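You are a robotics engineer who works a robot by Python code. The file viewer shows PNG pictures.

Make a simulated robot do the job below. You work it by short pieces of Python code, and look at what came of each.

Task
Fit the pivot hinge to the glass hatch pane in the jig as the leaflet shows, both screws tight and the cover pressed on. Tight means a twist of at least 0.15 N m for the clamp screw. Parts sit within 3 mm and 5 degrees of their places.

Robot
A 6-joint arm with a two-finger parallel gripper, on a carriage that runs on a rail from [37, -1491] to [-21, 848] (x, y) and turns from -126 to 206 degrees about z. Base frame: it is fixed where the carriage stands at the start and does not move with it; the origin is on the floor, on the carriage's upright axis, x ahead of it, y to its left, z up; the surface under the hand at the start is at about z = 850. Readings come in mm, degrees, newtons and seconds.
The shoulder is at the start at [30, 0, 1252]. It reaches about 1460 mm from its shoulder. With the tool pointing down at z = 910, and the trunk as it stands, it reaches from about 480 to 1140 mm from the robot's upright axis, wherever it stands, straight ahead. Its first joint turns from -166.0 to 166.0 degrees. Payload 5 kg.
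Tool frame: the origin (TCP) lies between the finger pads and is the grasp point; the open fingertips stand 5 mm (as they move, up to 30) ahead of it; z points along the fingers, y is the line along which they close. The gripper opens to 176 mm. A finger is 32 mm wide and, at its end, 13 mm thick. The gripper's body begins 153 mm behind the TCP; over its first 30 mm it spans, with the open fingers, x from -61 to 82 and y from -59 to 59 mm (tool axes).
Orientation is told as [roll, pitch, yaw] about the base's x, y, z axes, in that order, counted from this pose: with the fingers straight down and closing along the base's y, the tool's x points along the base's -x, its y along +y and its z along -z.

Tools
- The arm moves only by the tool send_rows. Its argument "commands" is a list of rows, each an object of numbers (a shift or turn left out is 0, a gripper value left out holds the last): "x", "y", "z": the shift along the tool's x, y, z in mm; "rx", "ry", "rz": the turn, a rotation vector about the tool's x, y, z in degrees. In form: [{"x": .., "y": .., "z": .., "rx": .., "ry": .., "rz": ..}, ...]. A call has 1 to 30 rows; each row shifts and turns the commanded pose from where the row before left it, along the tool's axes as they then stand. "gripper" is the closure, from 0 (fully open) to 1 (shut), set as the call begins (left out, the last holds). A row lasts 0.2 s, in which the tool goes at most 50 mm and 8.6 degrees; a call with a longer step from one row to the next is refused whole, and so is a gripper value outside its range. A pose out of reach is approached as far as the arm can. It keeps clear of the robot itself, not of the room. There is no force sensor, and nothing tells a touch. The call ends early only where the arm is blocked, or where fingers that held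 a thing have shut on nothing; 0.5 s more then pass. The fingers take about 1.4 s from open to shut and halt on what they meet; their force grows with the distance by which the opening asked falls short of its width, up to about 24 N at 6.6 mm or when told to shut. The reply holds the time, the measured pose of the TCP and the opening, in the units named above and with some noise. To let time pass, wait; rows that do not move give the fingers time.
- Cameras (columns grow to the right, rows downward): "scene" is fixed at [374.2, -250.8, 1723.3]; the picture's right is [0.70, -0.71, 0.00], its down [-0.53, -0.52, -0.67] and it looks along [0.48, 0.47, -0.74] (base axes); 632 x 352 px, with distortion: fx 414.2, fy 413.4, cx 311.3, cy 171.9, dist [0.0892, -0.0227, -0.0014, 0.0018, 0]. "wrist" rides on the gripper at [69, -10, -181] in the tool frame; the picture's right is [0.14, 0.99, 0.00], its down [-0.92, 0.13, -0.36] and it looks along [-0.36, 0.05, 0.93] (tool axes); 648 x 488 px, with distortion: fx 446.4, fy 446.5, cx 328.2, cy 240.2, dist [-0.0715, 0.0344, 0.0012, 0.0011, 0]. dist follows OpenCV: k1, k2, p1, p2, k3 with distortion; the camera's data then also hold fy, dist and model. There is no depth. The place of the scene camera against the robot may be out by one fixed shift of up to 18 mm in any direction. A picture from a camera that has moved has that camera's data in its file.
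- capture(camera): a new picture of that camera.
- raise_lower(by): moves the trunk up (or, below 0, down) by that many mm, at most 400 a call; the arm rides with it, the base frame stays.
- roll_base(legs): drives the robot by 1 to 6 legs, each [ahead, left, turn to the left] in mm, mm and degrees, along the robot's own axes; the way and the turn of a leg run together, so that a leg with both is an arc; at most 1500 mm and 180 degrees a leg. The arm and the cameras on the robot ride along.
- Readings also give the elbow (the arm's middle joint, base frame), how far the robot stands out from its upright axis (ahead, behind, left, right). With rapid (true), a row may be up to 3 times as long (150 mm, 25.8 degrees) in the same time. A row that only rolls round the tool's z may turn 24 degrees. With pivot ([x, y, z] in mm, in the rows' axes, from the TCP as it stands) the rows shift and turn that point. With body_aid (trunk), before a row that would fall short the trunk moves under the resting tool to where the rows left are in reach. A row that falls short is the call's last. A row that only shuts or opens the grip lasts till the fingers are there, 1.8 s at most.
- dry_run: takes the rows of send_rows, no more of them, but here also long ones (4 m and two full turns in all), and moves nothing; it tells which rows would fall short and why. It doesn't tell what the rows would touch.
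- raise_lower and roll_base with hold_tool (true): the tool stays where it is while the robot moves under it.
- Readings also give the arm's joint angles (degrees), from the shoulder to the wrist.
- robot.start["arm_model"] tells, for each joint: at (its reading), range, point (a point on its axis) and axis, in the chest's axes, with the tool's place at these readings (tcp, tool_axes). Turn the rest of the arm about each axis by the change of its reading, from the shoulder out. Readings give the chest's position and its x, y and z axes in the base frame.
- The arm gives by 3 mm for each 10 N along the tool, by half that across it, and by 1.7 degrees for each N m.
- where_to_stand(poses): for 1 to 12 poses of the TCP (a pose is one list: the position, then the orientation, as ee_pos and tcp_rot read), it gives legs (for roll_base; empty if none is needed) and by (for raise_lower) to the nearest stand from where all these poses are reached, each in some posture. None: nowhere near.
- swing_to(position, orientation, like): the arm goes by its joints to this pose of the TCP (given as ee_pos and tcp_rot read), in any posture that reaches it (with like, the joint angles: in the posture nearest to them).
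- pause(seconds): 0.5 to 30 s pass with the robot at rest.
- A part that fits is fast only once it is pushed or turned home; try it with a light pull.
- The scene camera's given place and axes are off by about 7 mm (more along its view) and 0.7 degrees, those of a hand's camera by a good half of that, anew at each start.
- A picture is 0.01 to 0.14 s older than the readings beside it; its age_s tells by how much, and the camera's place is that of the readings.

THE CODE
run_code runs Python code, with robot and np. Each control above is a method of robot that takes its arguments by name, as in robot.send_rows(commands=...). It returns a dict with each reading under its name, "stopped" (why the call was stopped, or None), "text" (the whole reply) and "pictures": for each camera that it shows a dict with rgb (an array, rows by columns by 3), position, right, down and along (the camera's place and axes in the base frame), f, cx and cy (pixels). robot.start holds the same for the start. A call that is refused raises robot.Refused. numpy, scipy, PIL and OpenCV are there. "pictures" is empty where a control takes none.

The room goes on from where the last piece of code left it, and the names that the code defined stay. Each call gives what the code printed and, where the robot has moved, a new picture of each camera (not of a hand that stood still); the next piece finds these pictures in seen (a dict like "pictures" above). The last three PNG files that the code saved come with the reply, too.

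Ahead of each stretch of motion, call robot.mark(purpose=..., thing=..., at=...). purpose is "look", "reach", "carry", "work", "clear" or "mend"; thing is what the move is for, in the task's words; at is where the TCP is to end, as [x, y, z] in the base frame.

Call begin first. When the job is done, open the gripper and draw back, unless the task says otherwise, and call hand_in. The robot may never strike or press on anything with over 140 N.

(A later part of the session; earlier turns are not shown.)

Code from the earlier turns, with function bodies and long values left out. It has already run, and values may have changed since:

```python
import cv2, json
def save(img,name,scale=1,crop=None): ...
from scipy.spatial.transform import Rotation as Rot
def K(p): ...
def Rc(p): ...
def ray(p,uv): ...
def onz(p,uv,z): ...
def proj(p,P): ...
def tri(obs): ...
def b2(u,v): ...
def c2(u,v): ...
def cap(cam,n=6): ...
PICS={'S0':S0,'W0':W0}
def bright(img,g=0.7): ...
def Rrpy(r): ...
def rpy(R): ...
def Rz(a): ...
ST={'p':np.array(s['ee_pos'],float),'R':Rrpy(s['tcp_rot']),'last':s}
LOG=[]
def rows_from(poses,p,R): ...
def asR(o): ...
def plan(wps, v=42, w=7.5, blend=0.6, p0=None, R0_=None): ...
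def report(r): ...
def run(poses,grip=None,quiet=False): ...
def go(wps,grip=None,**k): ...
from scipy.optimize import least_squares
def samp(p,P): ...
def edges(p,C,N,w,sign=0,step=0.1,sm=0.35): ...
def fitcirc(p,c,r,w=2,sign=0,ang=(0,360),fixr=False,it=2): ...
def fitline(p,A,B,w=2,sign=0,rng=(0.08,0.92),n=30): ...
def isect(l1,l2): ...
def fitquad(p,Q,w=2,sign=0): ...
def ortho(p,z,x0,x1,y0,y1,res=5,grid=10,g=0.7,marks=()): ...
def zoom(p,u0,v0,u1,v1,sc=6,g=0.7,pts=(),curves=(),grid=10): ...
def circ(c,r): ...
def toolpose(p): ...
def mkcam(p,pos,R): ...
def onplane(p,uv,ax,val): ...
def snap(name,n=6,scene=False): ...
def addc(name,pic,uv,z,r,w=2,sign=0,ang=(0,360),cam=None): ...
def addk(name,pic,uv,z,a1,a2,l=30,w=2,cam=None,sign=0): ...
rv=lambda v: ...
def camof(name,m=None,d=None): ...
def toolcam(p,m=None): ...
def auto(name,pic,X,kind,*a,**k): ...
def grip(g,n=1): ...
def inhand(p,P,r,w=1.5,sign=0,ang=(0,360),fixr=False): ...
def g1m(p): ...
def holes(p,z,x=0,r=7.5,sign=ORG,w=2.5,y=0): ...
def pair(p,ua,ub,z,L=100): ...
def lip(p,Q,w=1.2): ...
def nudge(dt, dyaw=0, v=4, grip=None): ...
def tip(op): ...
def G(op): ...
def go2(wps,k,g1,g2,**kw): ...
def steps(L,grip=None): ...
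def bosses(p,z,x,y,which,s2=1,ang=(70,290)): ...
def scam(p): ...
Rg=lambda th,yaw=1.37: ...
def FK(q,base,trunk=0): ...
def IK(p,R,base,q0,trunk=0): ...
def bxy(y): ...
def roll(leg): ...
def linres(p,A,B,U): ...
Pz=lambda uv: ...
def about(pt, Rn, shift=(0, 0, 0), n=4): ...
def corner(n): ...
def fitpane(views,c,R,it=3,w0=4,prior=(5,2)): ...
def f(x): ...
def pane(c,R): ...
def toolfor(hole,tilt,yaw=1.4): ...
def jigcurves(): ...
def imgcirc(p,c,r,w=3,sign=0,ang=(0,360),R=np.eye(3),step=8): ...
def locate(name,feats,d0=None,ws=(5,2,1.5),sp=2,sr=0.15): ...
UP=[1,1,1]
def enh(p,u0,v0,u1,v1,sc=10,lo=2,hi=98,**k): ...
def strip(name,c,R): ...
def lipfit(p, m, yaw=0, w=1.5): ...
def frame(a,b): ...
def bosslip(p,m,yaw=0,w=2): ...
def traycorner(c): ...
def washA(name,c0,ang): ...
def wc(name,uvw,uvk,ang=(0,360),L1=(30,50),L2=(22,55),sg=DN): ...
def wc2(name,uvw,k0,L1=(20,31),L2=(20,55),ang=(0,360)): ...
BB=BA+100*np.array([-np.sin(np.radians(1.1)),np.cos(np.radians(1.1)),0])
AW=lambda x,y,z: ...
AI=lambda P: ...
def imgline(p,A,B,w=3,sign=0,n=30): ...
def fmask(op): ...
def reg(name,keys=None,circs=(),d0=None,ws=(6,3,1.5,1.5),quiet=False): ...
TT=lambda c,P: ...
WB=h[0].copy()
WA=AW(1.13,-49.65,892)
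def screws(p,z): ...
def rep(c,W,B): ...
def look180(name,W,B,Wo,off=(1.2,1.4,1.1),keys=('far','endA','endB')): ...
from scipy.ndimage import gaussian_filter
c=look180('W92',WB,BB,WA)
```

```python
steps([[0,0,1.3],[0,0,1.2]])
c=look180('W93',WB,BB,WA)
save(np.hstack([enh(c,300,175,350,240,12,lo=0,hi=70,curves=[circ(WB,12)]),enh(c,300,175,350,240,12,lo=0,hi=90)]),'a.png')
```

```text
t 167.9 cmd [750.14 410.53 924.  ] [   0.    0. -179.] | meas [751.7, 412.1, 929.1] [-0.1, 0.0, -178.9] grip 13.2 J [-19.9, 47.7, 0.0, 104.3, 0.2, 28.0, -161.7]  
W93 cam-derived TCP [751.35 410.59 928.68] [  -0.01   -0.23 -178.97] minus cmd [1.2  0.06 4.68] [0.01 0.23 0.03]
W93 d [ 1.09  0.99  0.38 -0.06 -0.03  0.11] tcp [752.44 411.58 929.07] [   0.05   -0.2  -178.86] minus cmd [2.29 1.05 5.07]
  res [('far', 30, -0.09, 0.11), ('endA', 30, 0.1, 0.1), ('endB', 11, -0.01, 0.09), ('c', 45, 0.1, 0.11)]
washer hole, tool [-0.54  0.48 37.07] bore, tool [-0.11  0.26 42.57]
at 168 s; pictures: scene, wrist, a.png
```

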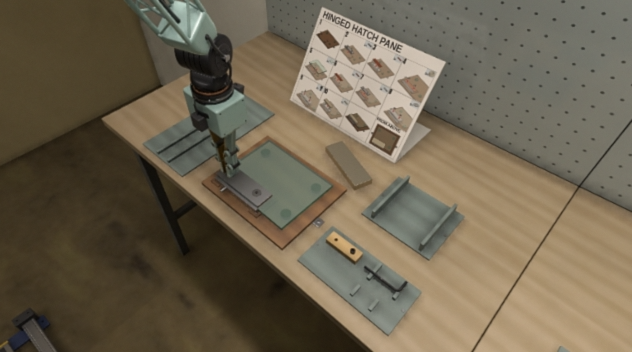

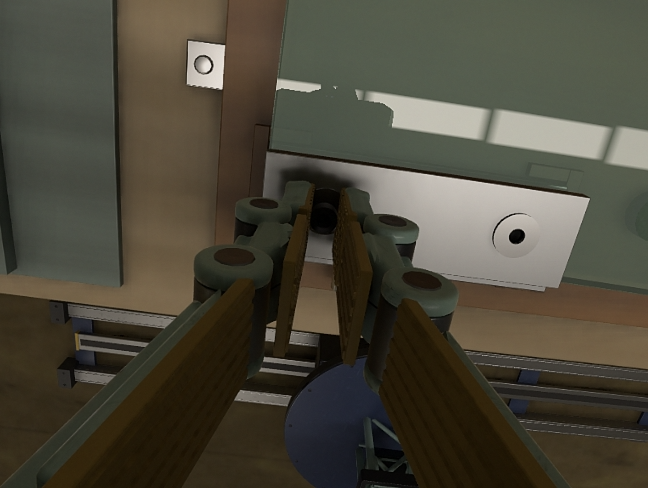

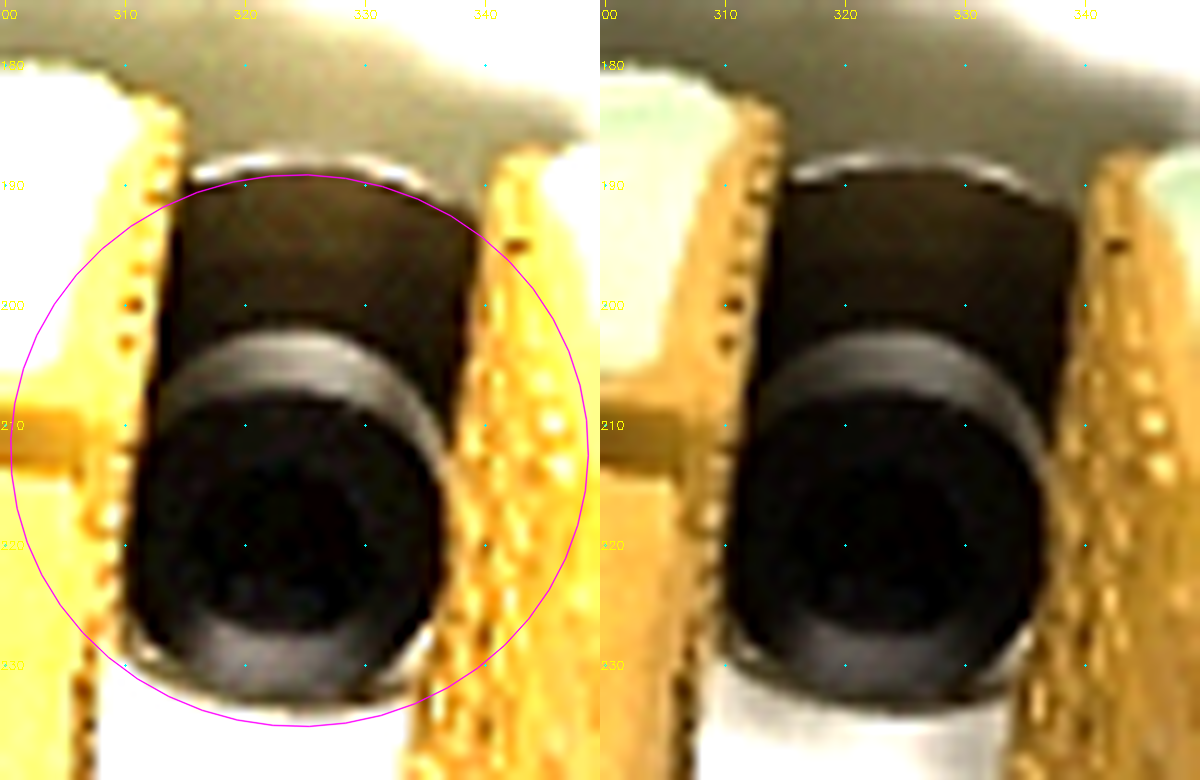

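```python
def rawrows(rows,grip=None):
    kw={} if grip is None else {'gripper':float(grip)}
    r=robot.send_rows(commands=rows,**kw)
    p,R=ST['p'],ST['R']
    for q in rows:
        p=p+R@np.array([q.get(k,0.) for k in 'xyz']);R=R@Rot.from_rotvec([q.get(k,0.) for k in ('rx','ry','rz')],degrees=True).as_matrix()
    ST['p'],ST['R'],ST['last']=p,R,r;report(r)
    if r['stopped']: print(r['text']);raise RuntimeError('stopped')
    return r
def spin(a,shift=None,grip=None,pre=0):
    rows=[{'x':0.}]*pre
    if shift is not None:
        d=ST['R'].T@np.array(shift,float);f=8*np.sign(a);rows.append({'x':float(d[0]),'y':float(d[1]),'z':float(d[2]),'rz':float(f)});a-=f
    n=int(np.ceil(abs(a)/23.9));rows+=[{'rz':float(a/n)}]*n
    return rawrows(rows,grip)
print([ (j['range']) for j in robot.start['arm_model']['joints']] if isinstance(robot.start['arm_model'],dict) and 'joints' in robot.start['arm_model'] else robot.start['arm_model'])
robot.mark(purpose='work',thing='first screw',at=[752.0,411.0,923.0])
spin(328,shift=[0.5,-0.2,0.5])
p=snap('W94');save(bright(p['rgb'],0.7),'a.png',2)
```

```text
{'at': [3.31, 37.6, 0.0, 89.55, -0.01, 52.86, -3.31], 'range': [[-164.0, 164.0], [-84.0, 118.0], [0.0, 0.0], [2.0, 147.0], [-164.0, 164.0], [-115.0, 115.0], [-172.0, 172.0]], 'point': [[30.0, 0.0, -178.0], [30.0, 0.0, 0.0], [148.7, -6.9, 154.4], [461.3, -24.9, 487.2], [608.2, -33.4, 432.2], [862.7, -48.1, 239.0], [862.7, -48.1, 169.0]], 'axis': [[0.0, 0.0, -1.0], [0.0577, 0.9983, 0.0], [0.0, 0.0, 0.0], [0.0577, 0.9983, 0.0], [0.7958, -0.046, -0.6039], [0.0577, 0.9983, -0.0001], [-0.0001, -0.0001, -1.0]], 'slides': [False, False, False, False, False, False, False], 'tcp': [862.7, -48.2, -94.0], 'tool_axes': [[-1.0, 0.0, 0.0001], [0.0, 1.0, -0.0001], [-0.0001, -0.0001, -1.0]]}
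t 172.2 cmd [750.64 410.33 924.5 ] [   0.    0. -147.] | meas [751.9, 411.0, 927.9] [0.0, 0.2, -146.6] grip 13.2 J [-20.0, 47.7, 0.0, 104.6, -0.1, 27.4, 166.5]  
W94 cam-derived TCP [749.42 409.79 927.46] [   0.15    0.05 -146.81] minus cmd [-1.22 -0.54  2.96] [-0.09 -0.12  0.19]
at 172 s; pictures: scene, wrist, a.png
```

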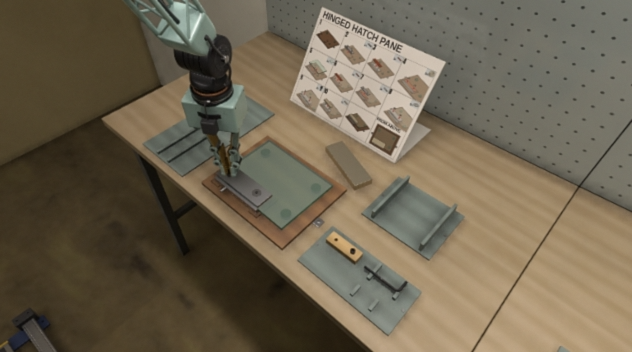

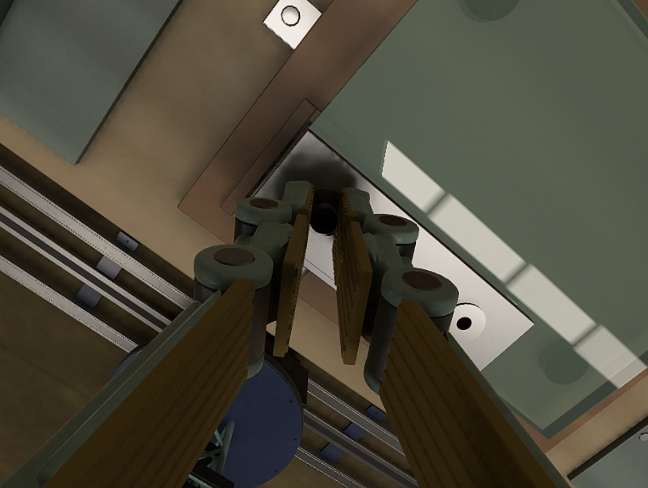

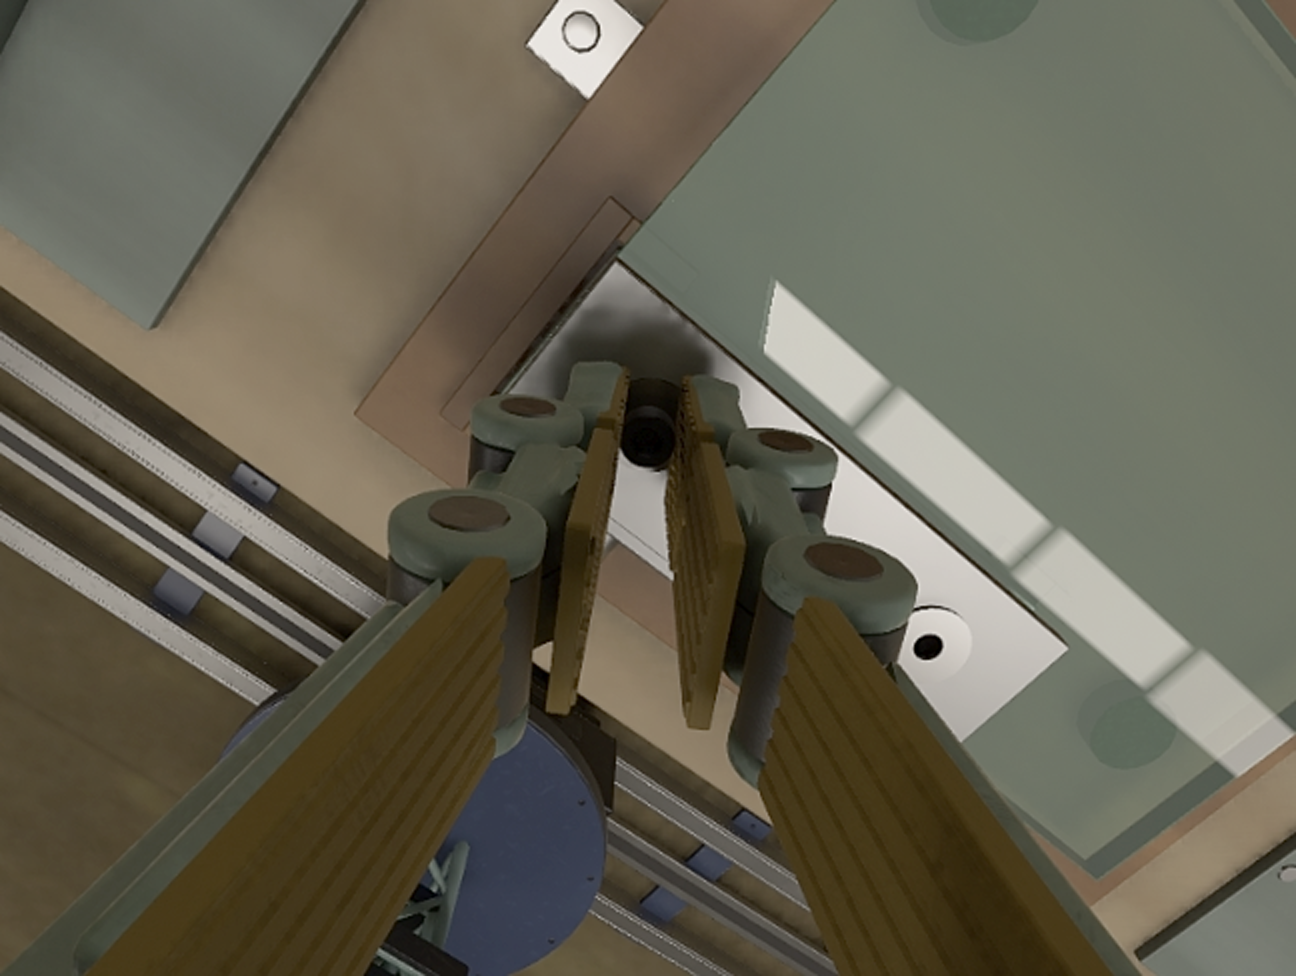

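```python
spin(-334,grip=G(24),pre=1)
c=look180('W95',WB,BB,WA)
save(np.hstack([enh(c,295,175,355,245,10,lo=0,hi=70,curves=[circ(WB,12),circ([*BB[:2],905],6.5)]),enh(c,295,175,355,245,10,lo=0,hi=90)]),'a.png')
```

```text
t 176.9 cmd [750.64 410.33 924.5 ] [   0.    0. -173.] | meas [751.1, 409.1, 926.0] [-0.1, 0.3, -172.6] grip 24.5 J [-19.9, 47.9, 0.0, 104.7, 0.1, 27.1, -168.0]  
W95 cam-derived TCP [749.29 410.46 925.11] [  -0.07    0.23 -172.42] minus cmd [-1.35  0.13  0.61] [ 0.1  -0.22  0.58]
W95 d [ 2.92  0.25  0.02 -0.08 -0.03  0.05] tcp [752.21 410.71 925.13] [   0.01    0.25 -172.37] minus cmd [1.56 0.38 0.63]
  res [('far', 30, -0.1, 0.1), ('endA', 30, 0.1, 0.1), ('endB', 12, 0.0, 0.1), ('c', 45, 0.1, 0.1)]
washer hole, tool [-0.53 -0.4  33.12] bore, tool [-0.12 -0.58 38.63]
at 177 s; pictures: scene, wrist, a.png
```

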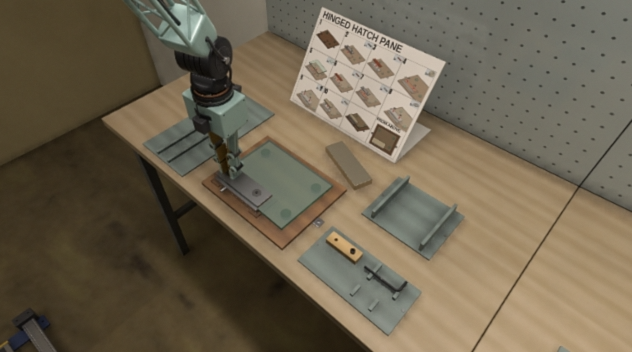

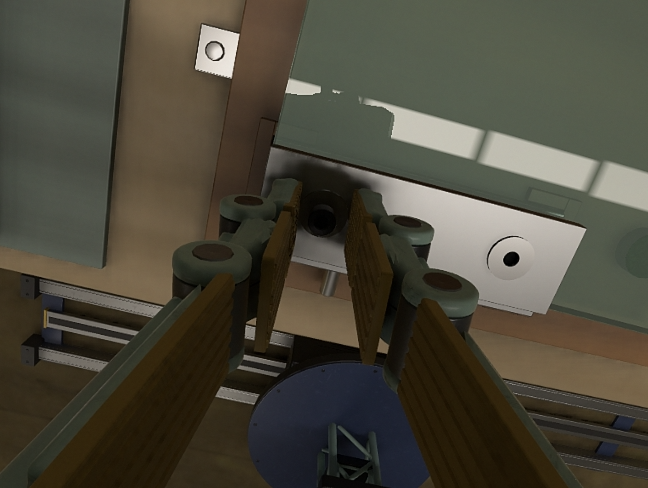

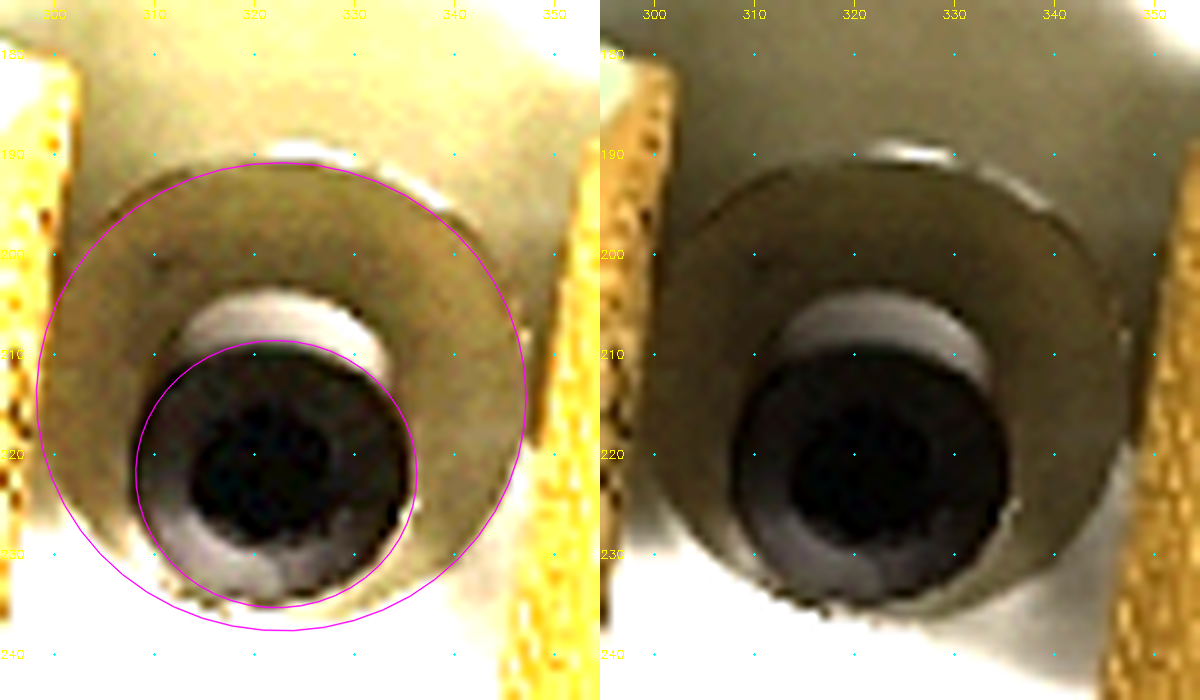

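```python
def headz(c,B,z0):
    # height of the head's top from the near edge of its top face and the far outline
    best=[]
    for ang,sg in (((-45,45),1),((140,220),1)):
        yaw=rpy(c['Rt'])[2]+180
        h=fitcirc(c,[*B[:2],z0],6.5,1.0,sg,ang=(yaw+ang[0],yaw+ang[1]),fixr=True)[0]
        o=np.array(c['position']);u=(B[:2]-o[:2]);k=(u@u)/((h[:2]-o[:2])@u);best.append(o[2]+(z0-o[2])*k)
    return np.round(best,1)
print(headz(c,BB,905))
spin(334,shift=[0,0.4,-0.5],grip=G(6),pre=1)
spin(-334,grip=G(24),pre=1)
c=look180('W96',WB,BB,WA);print(headz(c,BB,903.9))
spin(334,shift=[0,0,-0.5],grip=G(6),pre=1)
spin(-334,grip=G(24),pre=1)
c=look180('W97',WB,BB,WA);print(headz(c,BB,902.7))
save(np.hstack([enh(c,295,175,355,245,10,lo=0,hi=70,curves=[circ(WB,12),circ([*BB[:2],902.7],6.5)]),enh(c,295,175,355,245,10,lo=0,hi=90)]),'a.png')
```

```text
[905.1 907.2]
t 182.4 cmd [750.64 410.73 924.  ] [   0.    0. -147.] | meas [751.5, 411.3, 924.5] [0.2, 0.2, -147.1] grip 13.0 J [-20.1, 47.9, 0.0, 104.6, -0.3, 27.2, 167.0]  
t 187.6 cmd [750.64 410.73 924.  ] [   0.    0. -173.] | meas [750.7, 410.8, 926.7] [0.0, 0.1, -172.8] grip 24.4 J [-20.1, 47.9, 0.0, 104.5, -0.3, 27.6, -167.0]  
W96 cam-derived TCP [749.02 412.14 924.02] [   0.17   -0.08 -172.98] minus cmd [-1.62  1.41  0.02] [-0.17  0.06  0.02]
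W96 d [ 3.24 -0.42  1.41 -0.13 -0.04  0.04] tcp [752.26 411.73 925.44] [   0.3    -0.06 -172.94] minus cmd [1.62 1.   1.44]
  res [('far', 30, -0.1, 0.1), ('endA', 30, 0.1, 0.1), ('endB', 7, 0.02, 0.08), ('c', 45, 0.1, 0.2)]
washer hole, tool [-0.53  0.44 33.44] bore, tool [-0.1   0.23 38.94]
[903.5 907.7]
t 192.5 cmd [750.64 410.73 923.5 ] [   0.    0. -147.] | meas [752.1, 412.4, 923.0] [0.1, -0.2, -147.1] grip 13.2 J [-20.1, 48.0, 0.0, 104.3, -0.3, 27.7, 167.1]  
t 197.3 cmd [750.64 410.73 923.5 ] [   0.    0. -173.] | meas [751.7, 412.6, 923.9] [0.1, 0.0, -172.7] grip 24.2 J [-20.1, 48.1, 0.0, 104.3, -0.3, 27.6, -167.3]  
W97 cam-derived TCP [751.11 412.32 923.64] [   0.1    -0.02 -172.6 ] minus cmd [0.47 1.59 0.14] [-0.1   0.01  0.4 ]
W97 d [ 1.81 -0.31  0.76 -0.16 -0.02 -0.14] tcp [752.92 412.01 924.4 ] [   0.26   -0.02 -172.74] minus cmd [2.28 1.28 0.9 ]
  res [('far', 30, -0.05, 0.2), ('endA', 30, 0.1, 0.1), ('endB', 7, -0.0, 0.0), ('c', 45, 0.09, 0.11)]
washer hole, tool [-1.25  0.66 32.4 ] bore, tool [-0.82  0.45 37.9 ]
[902.  901.7]
at 197 s; pictures: scene, wrist, a.png
```

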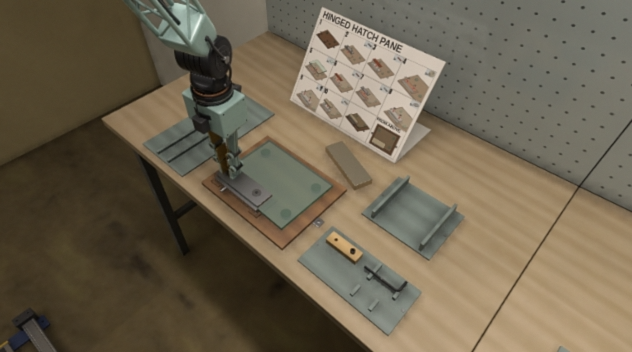

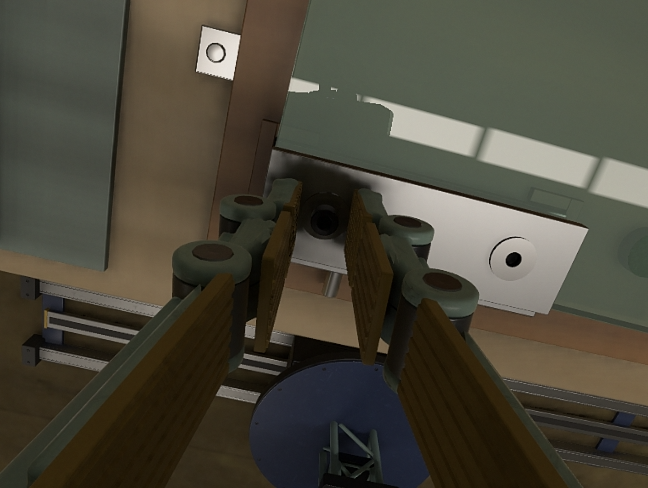

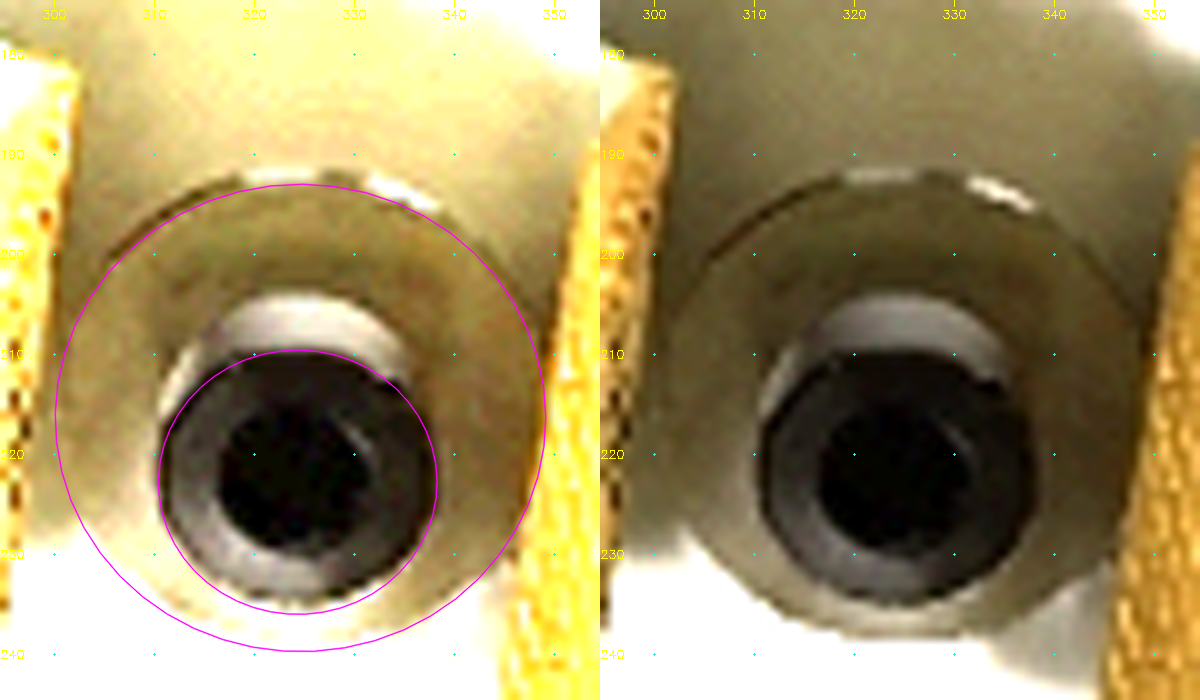

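```python
def rel(n1,n2,z=888):
    # small hand motion between two pictures, from the flow of background corners
    a=cv2.cvtColor(PICS[n1]['rgb'],cv2.COLOR_RGB2GRAY);b=cv2.cvtColor(PICS[n2]['rgb'],cv2.COLOR_RGB2GRAY)
    M=cv2.dilate(fmask(PICS[n1]['grip'])|fmask(PICS[n2]['grip']),np.ones((31,31),np.uint8));M[140:300,250:400]=1
    ok=(M==0);b=np.clip(b*(a[ok].mean()/b[ok].mean()),0,255).round().astype(np.uint8)
    P=cv2.goodFeaturesToTrack(a,150,0.01,8,mask=(M==0).astype(np.uint8),blockSize=7)
    Q,st,er=cv2.calcOpticalFlowPyrLK(a,b,P,None,winSize=(19,19),maxLevel=2,criteria=(3,50,0.001));P=P[st[:,0]==1,0].astype(float);Q=Q[st[:,0]==1,0].astype(float)
    c=camof(n1,None,np.zeros(6));X=onz(c,P,865);far=X[:,0]<655;X[far]=onz(c,P,50)[far]
    Xp=onz(c,P,890);A_=np.array([AI(x) for x in Xp]);on=(np.abs(A_[:,0])<29)&(np.abs(A_[:,1])<85);X[on]=Xp[on]
    Xt=(X-c['tcp'])@c['Rt'];tc=toolcam(PICS[n1]);U0=proj(tc,Xt)
    f=lambda x:((proj(tc,(Xt-x[:3])@Rot.from_rotvec(x[3:],degrees=True).as_matrix())-U0)-(Q-P)).ravel()
    o=least_squares(f,np.zeros(6),loss='soft_l1',f_scale=0.1);print('hand moved (tool axes) mm',o.x[:3],'deg',np.round(o.x[3:],3),'n',len(P),'res %.2f'%np.median(np.abs(o.fun)),'twist about %.2f N m'%(o.x[5]/1.7));return o.x
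grip(G(6));snap('T0',20)
spin(334,shift=[0,-0.1,-0.5]);snap('T1',20)
grip(G(24));snap('T2',20)
rel('T1','T2')
save(np.hstack([enh(PICS[n],308,203,340,237,14,lo=0,hi=70) for n in ('T0','T1','T2')]),'a.png')
```

```text
t 198.4 cmd [750.64 410.73 923.5 ] [   0.    0. -173.] | meas [751.7, 412.7, 923.7] [0.2, 0.0, -172.8] grip 12.5 J [-20.1, 48.1, 0.0, 104.3, -0.4, 27.7, -167.2]  
T0 cam-derived TCP [751.11 412.38 923.49] [   0.15   -0.06 -172.61] minus cmd [ 0.46  1.65 -0.01] [-0.15  0.04  0.39]
t 202.7 cmd [750.64 410.63 923.  ] [   0.    0. -147.] | meas [752.0, 410.3, 922.1] [0.1, 0.0, -146.8] grip 12.5 J [-20.0, 48.0, 0.0, 104.5, -0.2, 27.3, 166.7]  
T1 cam-derived TCP [749.51 410.83 923.75] [   0.07   -0.12 -146.74] minus cmd [-1.14  0.2   0.75] [-0.13  0.06  0.26]
t 203.5 cmd [750.64 410.63 923.  ] [   0.    0. -147.] | meas [752.0, 411.1, 923.8] [0.1, -0.1, -146.9] grip 23.7 J [-20.1, 48.0, 0.0, 104.4, -0.2, 27.6, 166.8]  
T2 cam-derived TCP [750.03 409.83 923.52] [   0.14   -0.08 -146.96] minus cmd [-0.61 -0.8   0.52] [-0.16 -0.01  0.04]
hand moved (tool axes) mm [ 0.02  0.02 -0.8 ] deg [ 0.04 -0.09  0.07] n 120 res 0.41 twist about 0.04 N m
at 204 s; pictures: scene, wrist, a.png
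```

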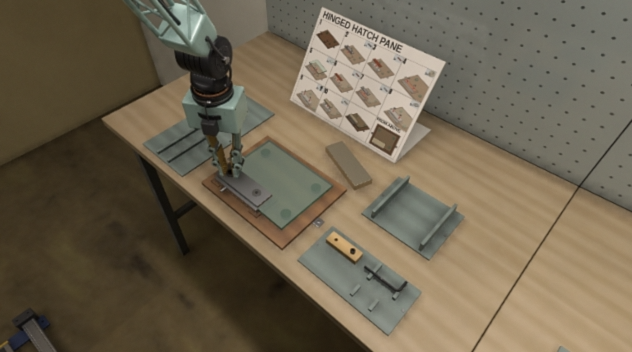

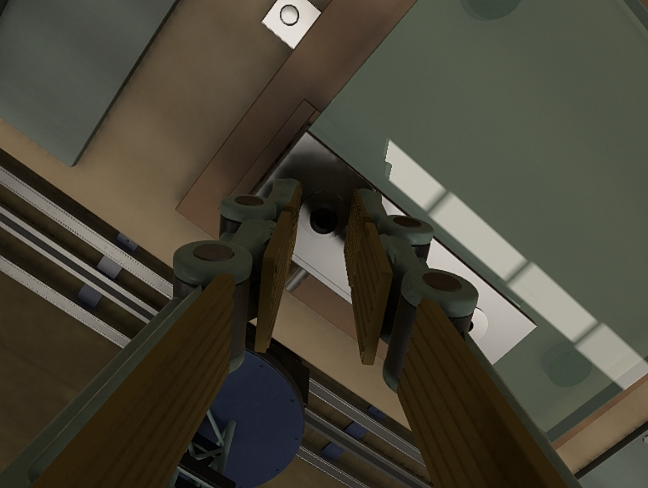

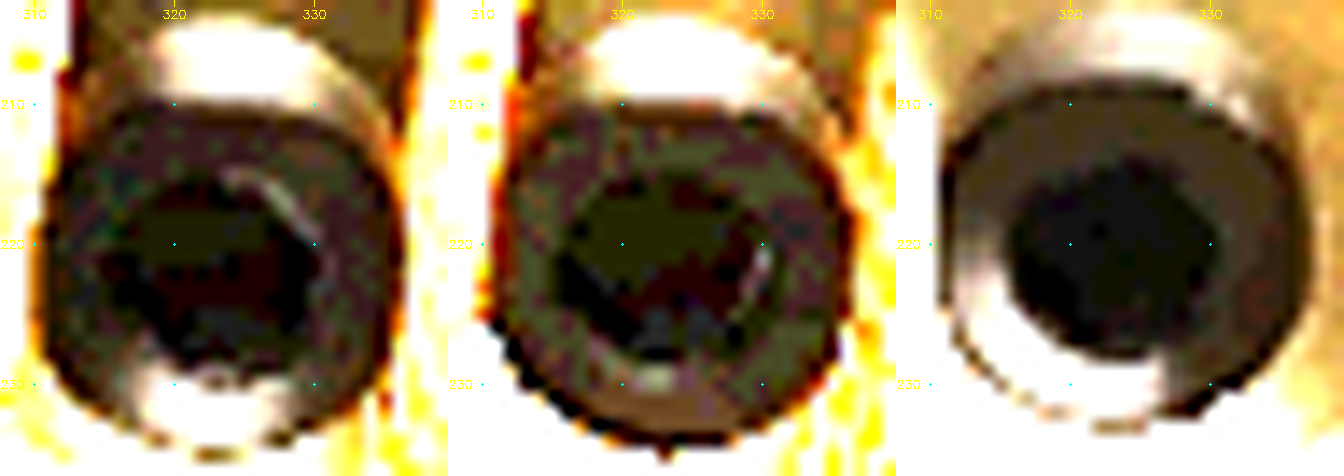

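```python
spin(-334)
c=look180('W98',WB,BB,WA);print(headz(c,BB,901))
im0=enh(c,295,180,355,245,10,lo=0,hi=70,curves=[circ(WB,12),circ([*BB[:2],900],6.5)])
grip(G(5));snap('T3',12)
spin(334,shift=[0,0,-0.3]);snap('T4',12)
grip(G(24));snap('T5',12)
rel('T4','T5')
save(im0,'b.png')
save(np.hstack([enh(PICS[n],308,203,340,237,14,lo=0,hi=70) for n in ('W98','T5')]),'a.png')
```

```text
t 207.7 cmd [750.64 410.63 923.  ] [   0.    0. -173.] | meas [750.3, 410.4, 924.5] [0.1, 0.0, -172.7] grip 23.7 J [-20.0, 48.0, 0.0, 104.5, -0.1, 27.6, -167.5]  
W98 cam-derived TCP [749.45 409.67 924.24] [   0.14   -0.1  -172.68] minus cmd [-1.19 -0.96  1.24] [-0.15  0.08  0.32]
W98 d [ 2.17  1.13  0.04 -0.2  -0.02  0.02] tcp [751.62 410.8  924.29] [   0.34   -0.11 -172.66] minus cmd [0.98 0.17 1.29]
  res [('far', 30, -0.1, 0.1), ('endA', 30, 0.19, 0.19), ('endB', 13, -0.0, 0.0), ('c', 45, 0.1, 0.2)]
washer hole, tool [ 0.25 -0.42 32.29] bore, tool [ 0.69 -0.63 37.78]
[901.3 900.8]
t 208.3 cmd [750.64 410.63 923.  ] [   0.    0. -173.] | meas [750.4, 410.8, 924.4] [0.1, 0.1, -172.7] grip 13.0 J [-20.1, 48.0, 0.0, 104.5, -0.1, 27.6, -167.4]  
T3 cam-derived TCP [749.47 410.11 924.13] [   0.14   -0.09 -172.73] minus cmd [-1.17 -0.52  1.13] [-0.15  0.07  0.27]
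t 212.6 cmd [750.64 410.63 922.7 ] [   0.    0. -147.] | meas [751.1, 410.5, 924.2] [0.2, 0.1, -147.3] grip 11.5 J [-20.1, 48.0, 0.0, 104.5, -0.3, 27.4, 167.3]  
T4 cam-derived TCP [749.88 411.68 923.42] [   0.14    0.   -147.3 ] minus cmd [-0.76  1.05  0.72] [-0.11 -0.08 -0.3 ]
t 213.3 cmd [750.64 410.63 922.7 ] [   0.    0. -147.] | meas [751.0, 412.2, 924.0] [0.3, 0.1, -146.8] grip 24.8 J [-20.1, 48.0, 0.0, 104.7, -0.3, 27.2, 166.9]  
T5 cam-derived TCP [749.39 412.26 923.75] [   0.22    0.07 -146.83] minus cmd [-1.25  1.63  1.05] [-0.14 -0.18  0.17]
hand moved (tool axes) mm [-0.7  -0.42  0.24] deg [ 0.04  0.07 -0.49] n 112 res 0.59 twist about -0.29 N m
at 213 s; pictures: scene, wrist, b.png, a.png
```

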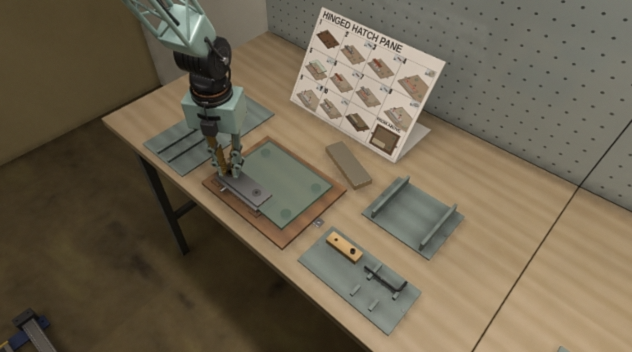

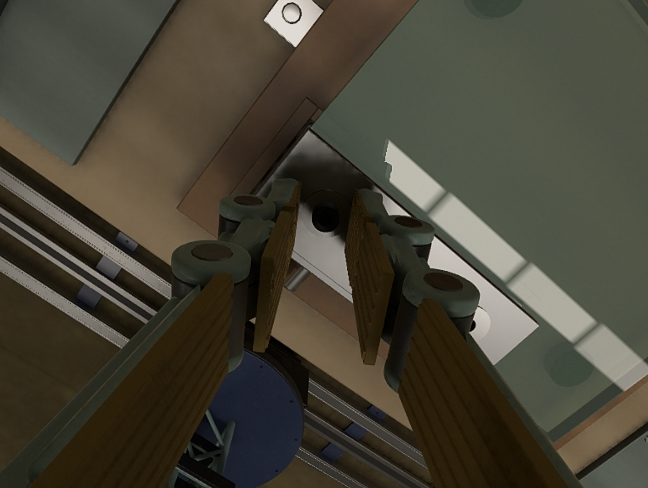

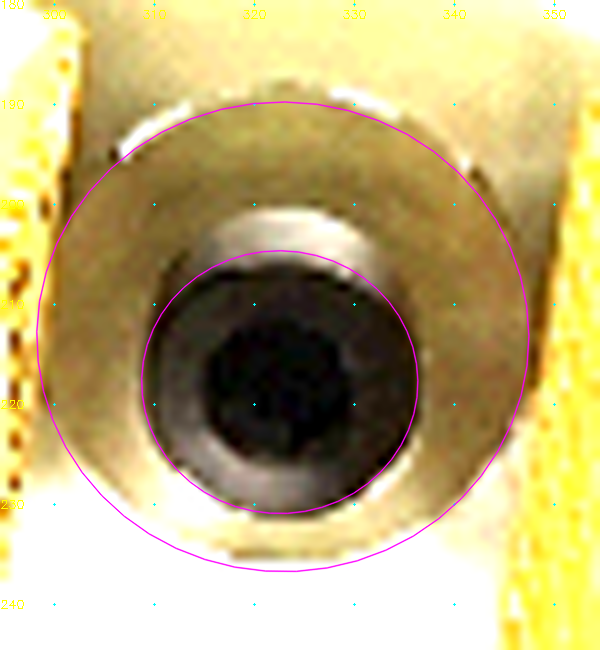

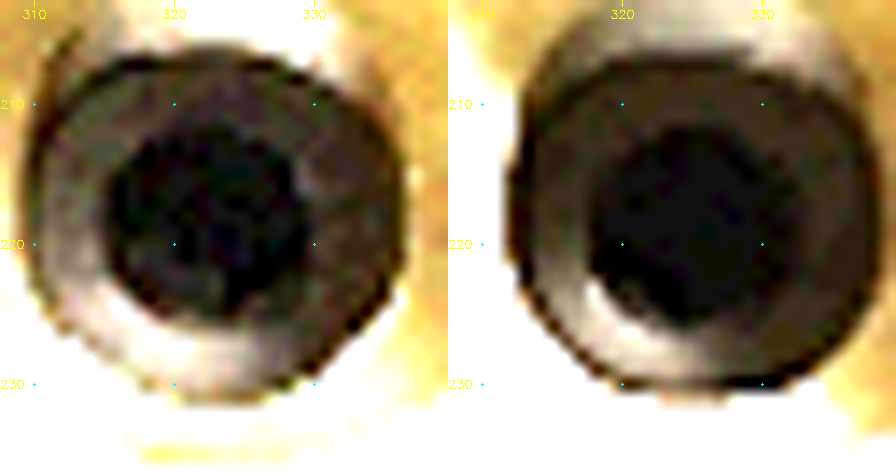

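```python
def reg180(name,Wo,keys=('far','endA','endB')):
    p=PICS[name];c0=camof(name,None,np.zeros(6))
    u=proj(c0,Wo);im=gaussian_filter(p['rgb'].astype(float).sum(2),3);ui,vi=np.round(u).astype(int);sub=im[vi-10:vi+11,ui-10:ui+11];j=np.unravel_index(sub.argmin(),sub.shape)
    h=fitcirc(c0,onz(c0,(ui-10+j[1],vi-10+j[0]),892),4.2,2,1,it=3)[0]
    return reg(name,list(keys),circs=[(Wo,4.2,UP,(0,360))],d0=[*(Wo-h)[:2],0,0,0,0],ws=(1.8,1.2,1.2))
ims=[]
for a,b in (('W94',None),('T1','T2'),('T4','T5')):
    c=reg180(a,WA);print(a,TT(c,BB))
    if b:
        c0=camof(b,None,np.zeros(6));c2=reg(b,['far','endA','endB'],d0=[*(c['tcp']-c0['tcp']),0,0,0],ws=(2,1.5,1.2));print(b,TT(c2,BB),headz(c2,BB,900.5))
        ims+=[enh(c,300,185,350,245,8,lo=0,hi=70,curves=[circ(WB,12),circ([*BB[:2],900],6.5)]),enh(c2,300,185,350,245,8,lo=0,hi=70,curves=[circ(WB,12),circ([*BB[:2],900],6.5)])]
save(np.hstack(ims),'a.png')
save(np.hstack([bright(PICS[n]['rgb'],0.6)[150:400,180:470] for n in ('T3','T4')]),'b.png',2.5)
```

```text
W94 d [ 2.86  1.95  0.85  0.02 -0.    0.08] tcp [752.28 411.74 928.31] [   0.13    0.07 -146.72] minus cmd [1.64 1.41 3.81]
  res [('far', 26, -0.1, 0.1), ('endA', 20, 0.01, 0.01), ('endB', 22, -0.0, 0.0), ('c', 12, 0.25, 0.25)]
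W94 [-0.38  0.23 41.81]
T1 d [ 3.02  0.59 -0.36 -0.1  -0.03 -0.13] tcp [752.52 411.43 923.39] [   0.18   -0.15 -146.87] minus cmd [1.88 0.8  0.39]
  res [('far', 26, -0.11, 0.11), ('endA', 20, 0.1, 0.1), ('endB', 21, 0.01, 0.01), ('c', 19, -0.01, 0.29)]
T1 [-0.27 -0.18 36.89]
T2 d [ 2.62  1.55  1.17 -0.03 -0.   -0.06] tcp [752.65 411.39 924.7 ] [   0.16   -0.09 -147.02] minus cmd [2.   0.76 1.7 ]
  res [('far', 21, -0.01, 0.03), ('endA', 16, 0.01, 0.01), ('endB', 17, 0.0, 0.0)]
T2 [-0.39 -0.27 38.2 ] [901.6 901.5]
T4 d [ 2.48 -0.13  1.23 -0.15 -0.03 -0.03] tcp [752.36 411.55 924.65] [   0.28   -0.06 -147.33] minus cmd [1.72 0.92 1.95]
  res [('far', 27, -0.1, 0.1), ('endA', 22, 0.11, 0.11), ('endB', 21, 0.01, 0.01), ('c', 24, -0.09, 0.29)]
T4 [-0.26 -0.06 38.15]
T5 d [ 1.73 -0.6   0.44 -0.02 -0.   -0.07] tcp [751.12 411.66 924.19] [   0.24    0.07 -146.91] minus cmd [0.47 1.03 1.49]
  res [('far', 22, 0.02, 0.09), ('endA', 16, 0.01, 0.01), ('endB', 15, -0.01, 0.01)]
T5 [ 0.64  0.74 37.69] [901.1 900.9]
at 213 s; pictures: a.png, b.png
```

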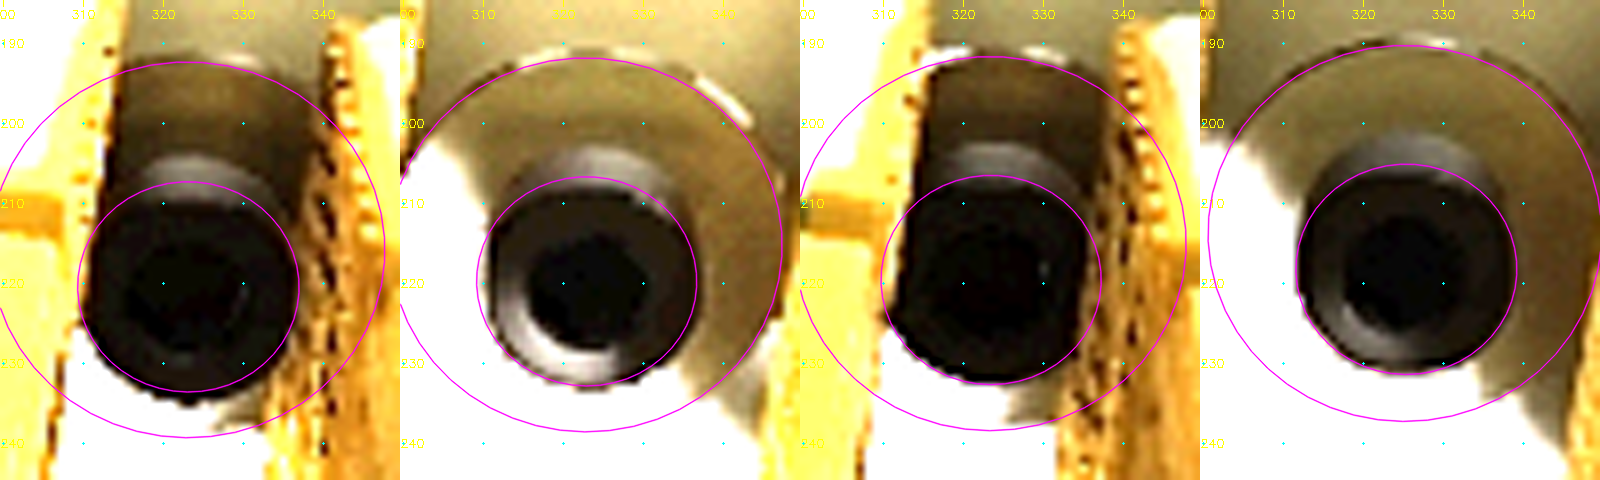

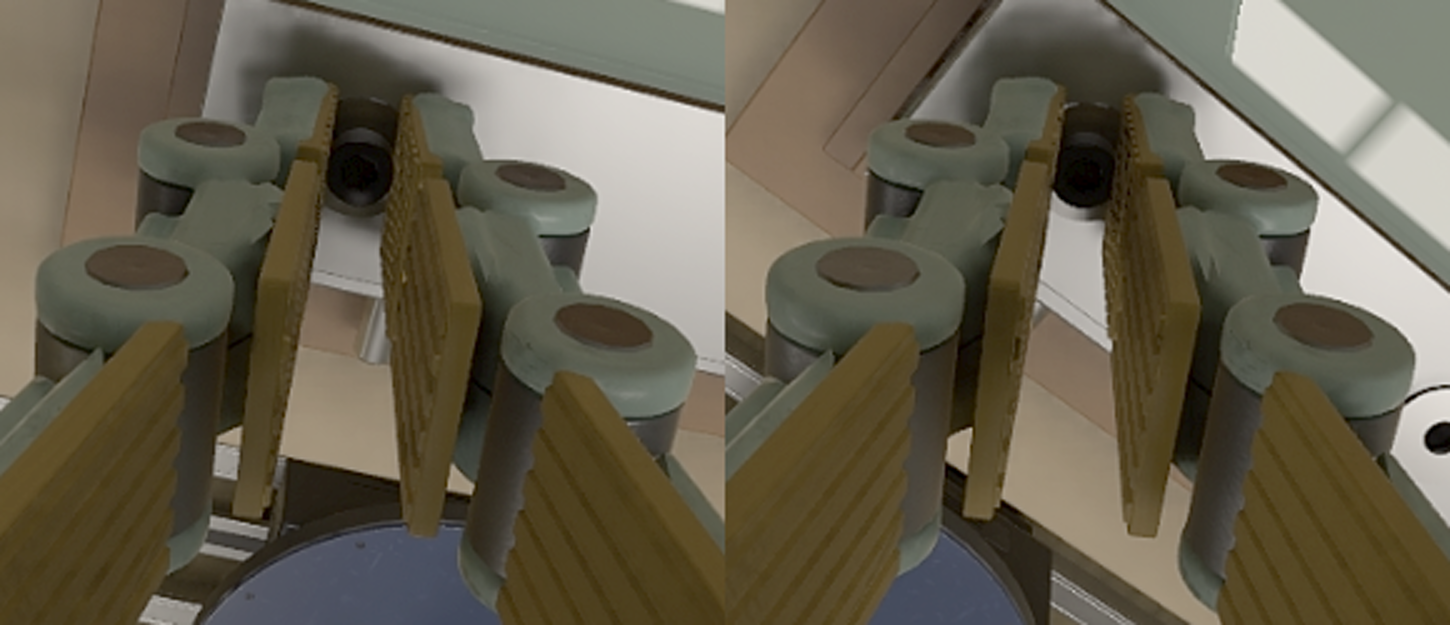

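```python
grip(G(4));snap('T6',8)
rawrows([{'rz':1.2},{'rz':1.2},{'rz':0.8},{'rz':0.4}]);snap('T7',8)
grip(G(26));snap('T8',8)
rel('T6','T7');rel('T7','T8')
for a in ('T6','T7'): c=reg180(a,WA)
c0=camof('T8',None,np.zeros(6));c2=reg('T8',['far','endA','endB'],d0=[*(c['tcp']-c0['tcp']),0,0,0],ws=(2,1.5,1.2));print(headz(c2,BB,900.5))
```

```text
t 214.0 cmd [750.64 410.63 922.7 ] [   0.    0. -147.] | meas [751.4, 412.1, 924.5] [0.3, 0.2, -146.8] grip 11.6 J [-20.1, 47.9, 0.0, 104.7, -0.3, 27.2, 166.9]  
T6 cam-derived TCP [749.82 412.09 924.1 ] [   0.24    0.12 -146.84] minus cmd [-0.82  1.46  1.4 ] [-0.14 -0.23  0.16]
t 215.0 cmd [750.64 410.63 922.7 ] [   0.     0.  -150.6] | meas [751.5, 411.7, 923.9] [0.1, 0.1, -150.6] grip 11.6 J [-20.1, 47.9, 0.0, 104.7, -0.4, 27.2, 170.5]  
T7 cam-derived TCP [748.58 410.96 923.02] [   0.17    0.09 -150.4 ] minus cmd [-2.07  0.33  0.32] [-0.11 -0.17  0.2 ]
t 215.7 cmd [750.64 410.63 922.7 ] [   0.     0.  -150.6] | meas [751.5, 411.6, 923.9] [0.1, 0.1, -150.6] grip 26.0 J [-20.1, 47.9, 0.0, 104.7, -0.4, 27.2, 170.5]  
T8 cam-derived TCP [748.46 410.98 923.02] [   0.17    0.09 -150.41] minus cmd [-2.19  0.35  0.32] [-0.1  -0.16  0.19]
hand moved (tool axes) mm [-0.09 -0.51  0.95] deg [-0.   -0.02  3.62] n 114 res 0.80 twist about 2.13 N m
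hand moved (tool axes) mm [-0.06  0.    0.04] deg [ 0.   -0.    0.03] n 91 res 0.06 twist about 0.02 N m
T6 d [ 1.75 -0.54  0.23 -0.13 -0.02 -0.04] tcp [751.58 411.56 924.33] [   0.35    0.06 -146.88] minus cmd [0.93 0.93 1.63]
  res [('far', 27, -0.11, 0.11), ('endA', 21, 0.11, 0.11), ('endB', 21, 0.0, 0.1), ('c', 24, -0.09, 0.24)]
T7 d [ 2.75 -0.81 -0.75 -0.27 -0.01 -0.07] tcp [751.33 410.14 922.27] [   0.42   -0.03 -150.48] minus cmd [ 0.68 -0.49 -0.43]
  res [('far', 28, 0.06, 0.11), ('endA', 26, 0.3, 0.3), ('endB', 20, 0.08, 0.08), ('c', 45, 0.2, 0.4)]
T8 d [ 2.81 -1.01  0.04 -0.01 -0.01 -0.04] tcp [751.26 409.97 923.05] [   0.19    0.09 -150.46] minus cmd [ 0.62 -0.66  0.35]
  res [('far', 23, -0.01, 0.12), ('endA', 20, 0.0, 0.0), ('endB', 17, 0.01, 0.09)]
[901.6 901. ]
at 216 s; pictures: scene, wrist
```

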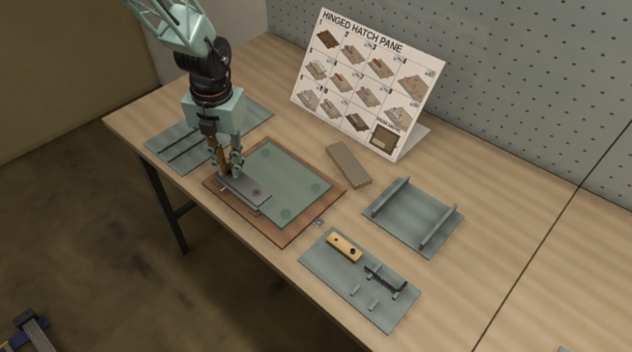

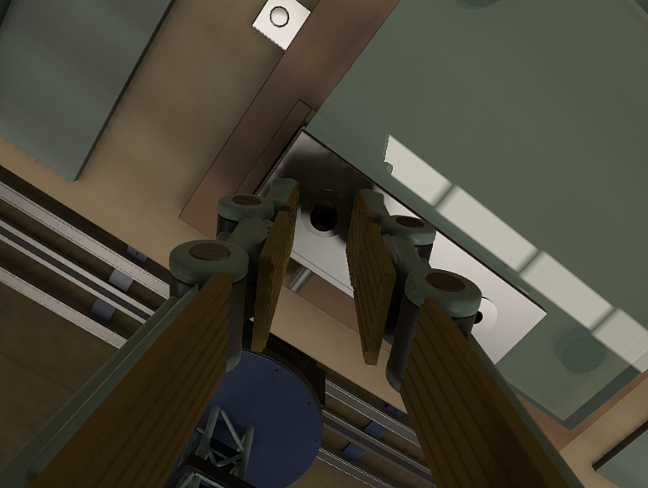

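```python
save(np.vstack([np.hstack([zoom(PICS[n],295,178,355,248,7,0.45) for n in L]) for L in (('W93','T0','T1'),('T3','T4','T6'),('T7','T8','T5'))]),'a.png')
for e in LOG[-22:]: print(round(e[2]['time'],1) if 'time' in e[2] else '',e[2]['grip_width'],e[2]['ee_pos'],e[2]['tcp_rot'])
print(ST['last']['text'])
```

```text
22.1 [741.2, 312.7, 920.7] [-0.1, -0.3, 1.2]
 35.9 [742.5, 313.2, 921.7] [0.0, -0.4, 1.0]
 35.9 [741.8, -84.5, 889.8] [0.0, -0.4, 1.1]
 24.0 [741.8, -84.6, 889.6] [0.0, -0.4, 1.1]
 24.0 [754.8, 411.6, 921.6] [0.0, -0.3, 1.0]
 24.0 [753.9, 410.1, 921.0] [0.0, -0.4, 1.1]
 32.8 [753.7, 410.2, 921.4] [-0.1, -0.1, 1.0]
 27.0 [798.9, 78.1, 909.3] [-0.3, 0.0, 91.1]
 27.0 [800.2, 78.8, 903.1] [-0.3, 0.1, 91.0]
 13.2 [800.2, 78.8, 903.1] [-0.3, 0.1, 91.0]
 13.2 [803.0, 79.3, 937.6] [-0.3, 0.1, 91.0]
 13.2 [750.6, 411.4, 941.6] [0.1, -0.1, -178.9]
 13.2 [751.5, 410.1, 934.8] [0.1, -0.1, -178.9]
 13.2 [752.6, 410.9, 931.7] [0.1, -0.1, -178.9]
 13.2 [751.7, 412.1, 929.1] [0.0, -0.1, -178.9]
 13.2 [751.7, 412.1, 929.1] [-0.1, 0.0, -178.9]
 12.5 [751.7, 412.7, 923.7] [0.2, 0.0, -172.8]
 23.7 [752.0, 411.1, 923.8] [0.1, -0.1, -146.9]
 13.0 [750.4, 410.8, 924.4] [0.1, 0.1, -172.7]
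 24.8 [751.0, 412.2, 924.0] [0.3, 0.1, -146.8]
 11.6 [751.4, 412.1, 924.5] [0.3, 0.2, -146.8]
 26.0 [751.5, 411.6, 923.9] [0.1, 0.1, -150.6]
clock: 215.7
ee_pos: [751.5, 411.6, 923.9]
tcp_rot: [0.1, 0.1, -150.6]
grip_width: 26.0
joint angles: [-20.1, 47.9, 0.0, 104.7, -0.4, 27.2, 170.5]
elbow: [509.3, 326.1, 1654.4]
joints allow a turn about the tool's z of: [0.0, -340.0]
trunk travel left (down, up): [-219.0, 131.0]
robot x, y, heading: [-5.7, 153.0, -0.1]
stands out: [829.0, 247.0, 930.0, 1876.0]
chest position: [-4.1, 151.6, 1253.9]
chest axes: [[1.0, -0.0055, 0.0001], [0.0055, 1.0, 0.0], [-0.0001, 0.0, 1.0]]
at 216 s; pictures: a.png
```

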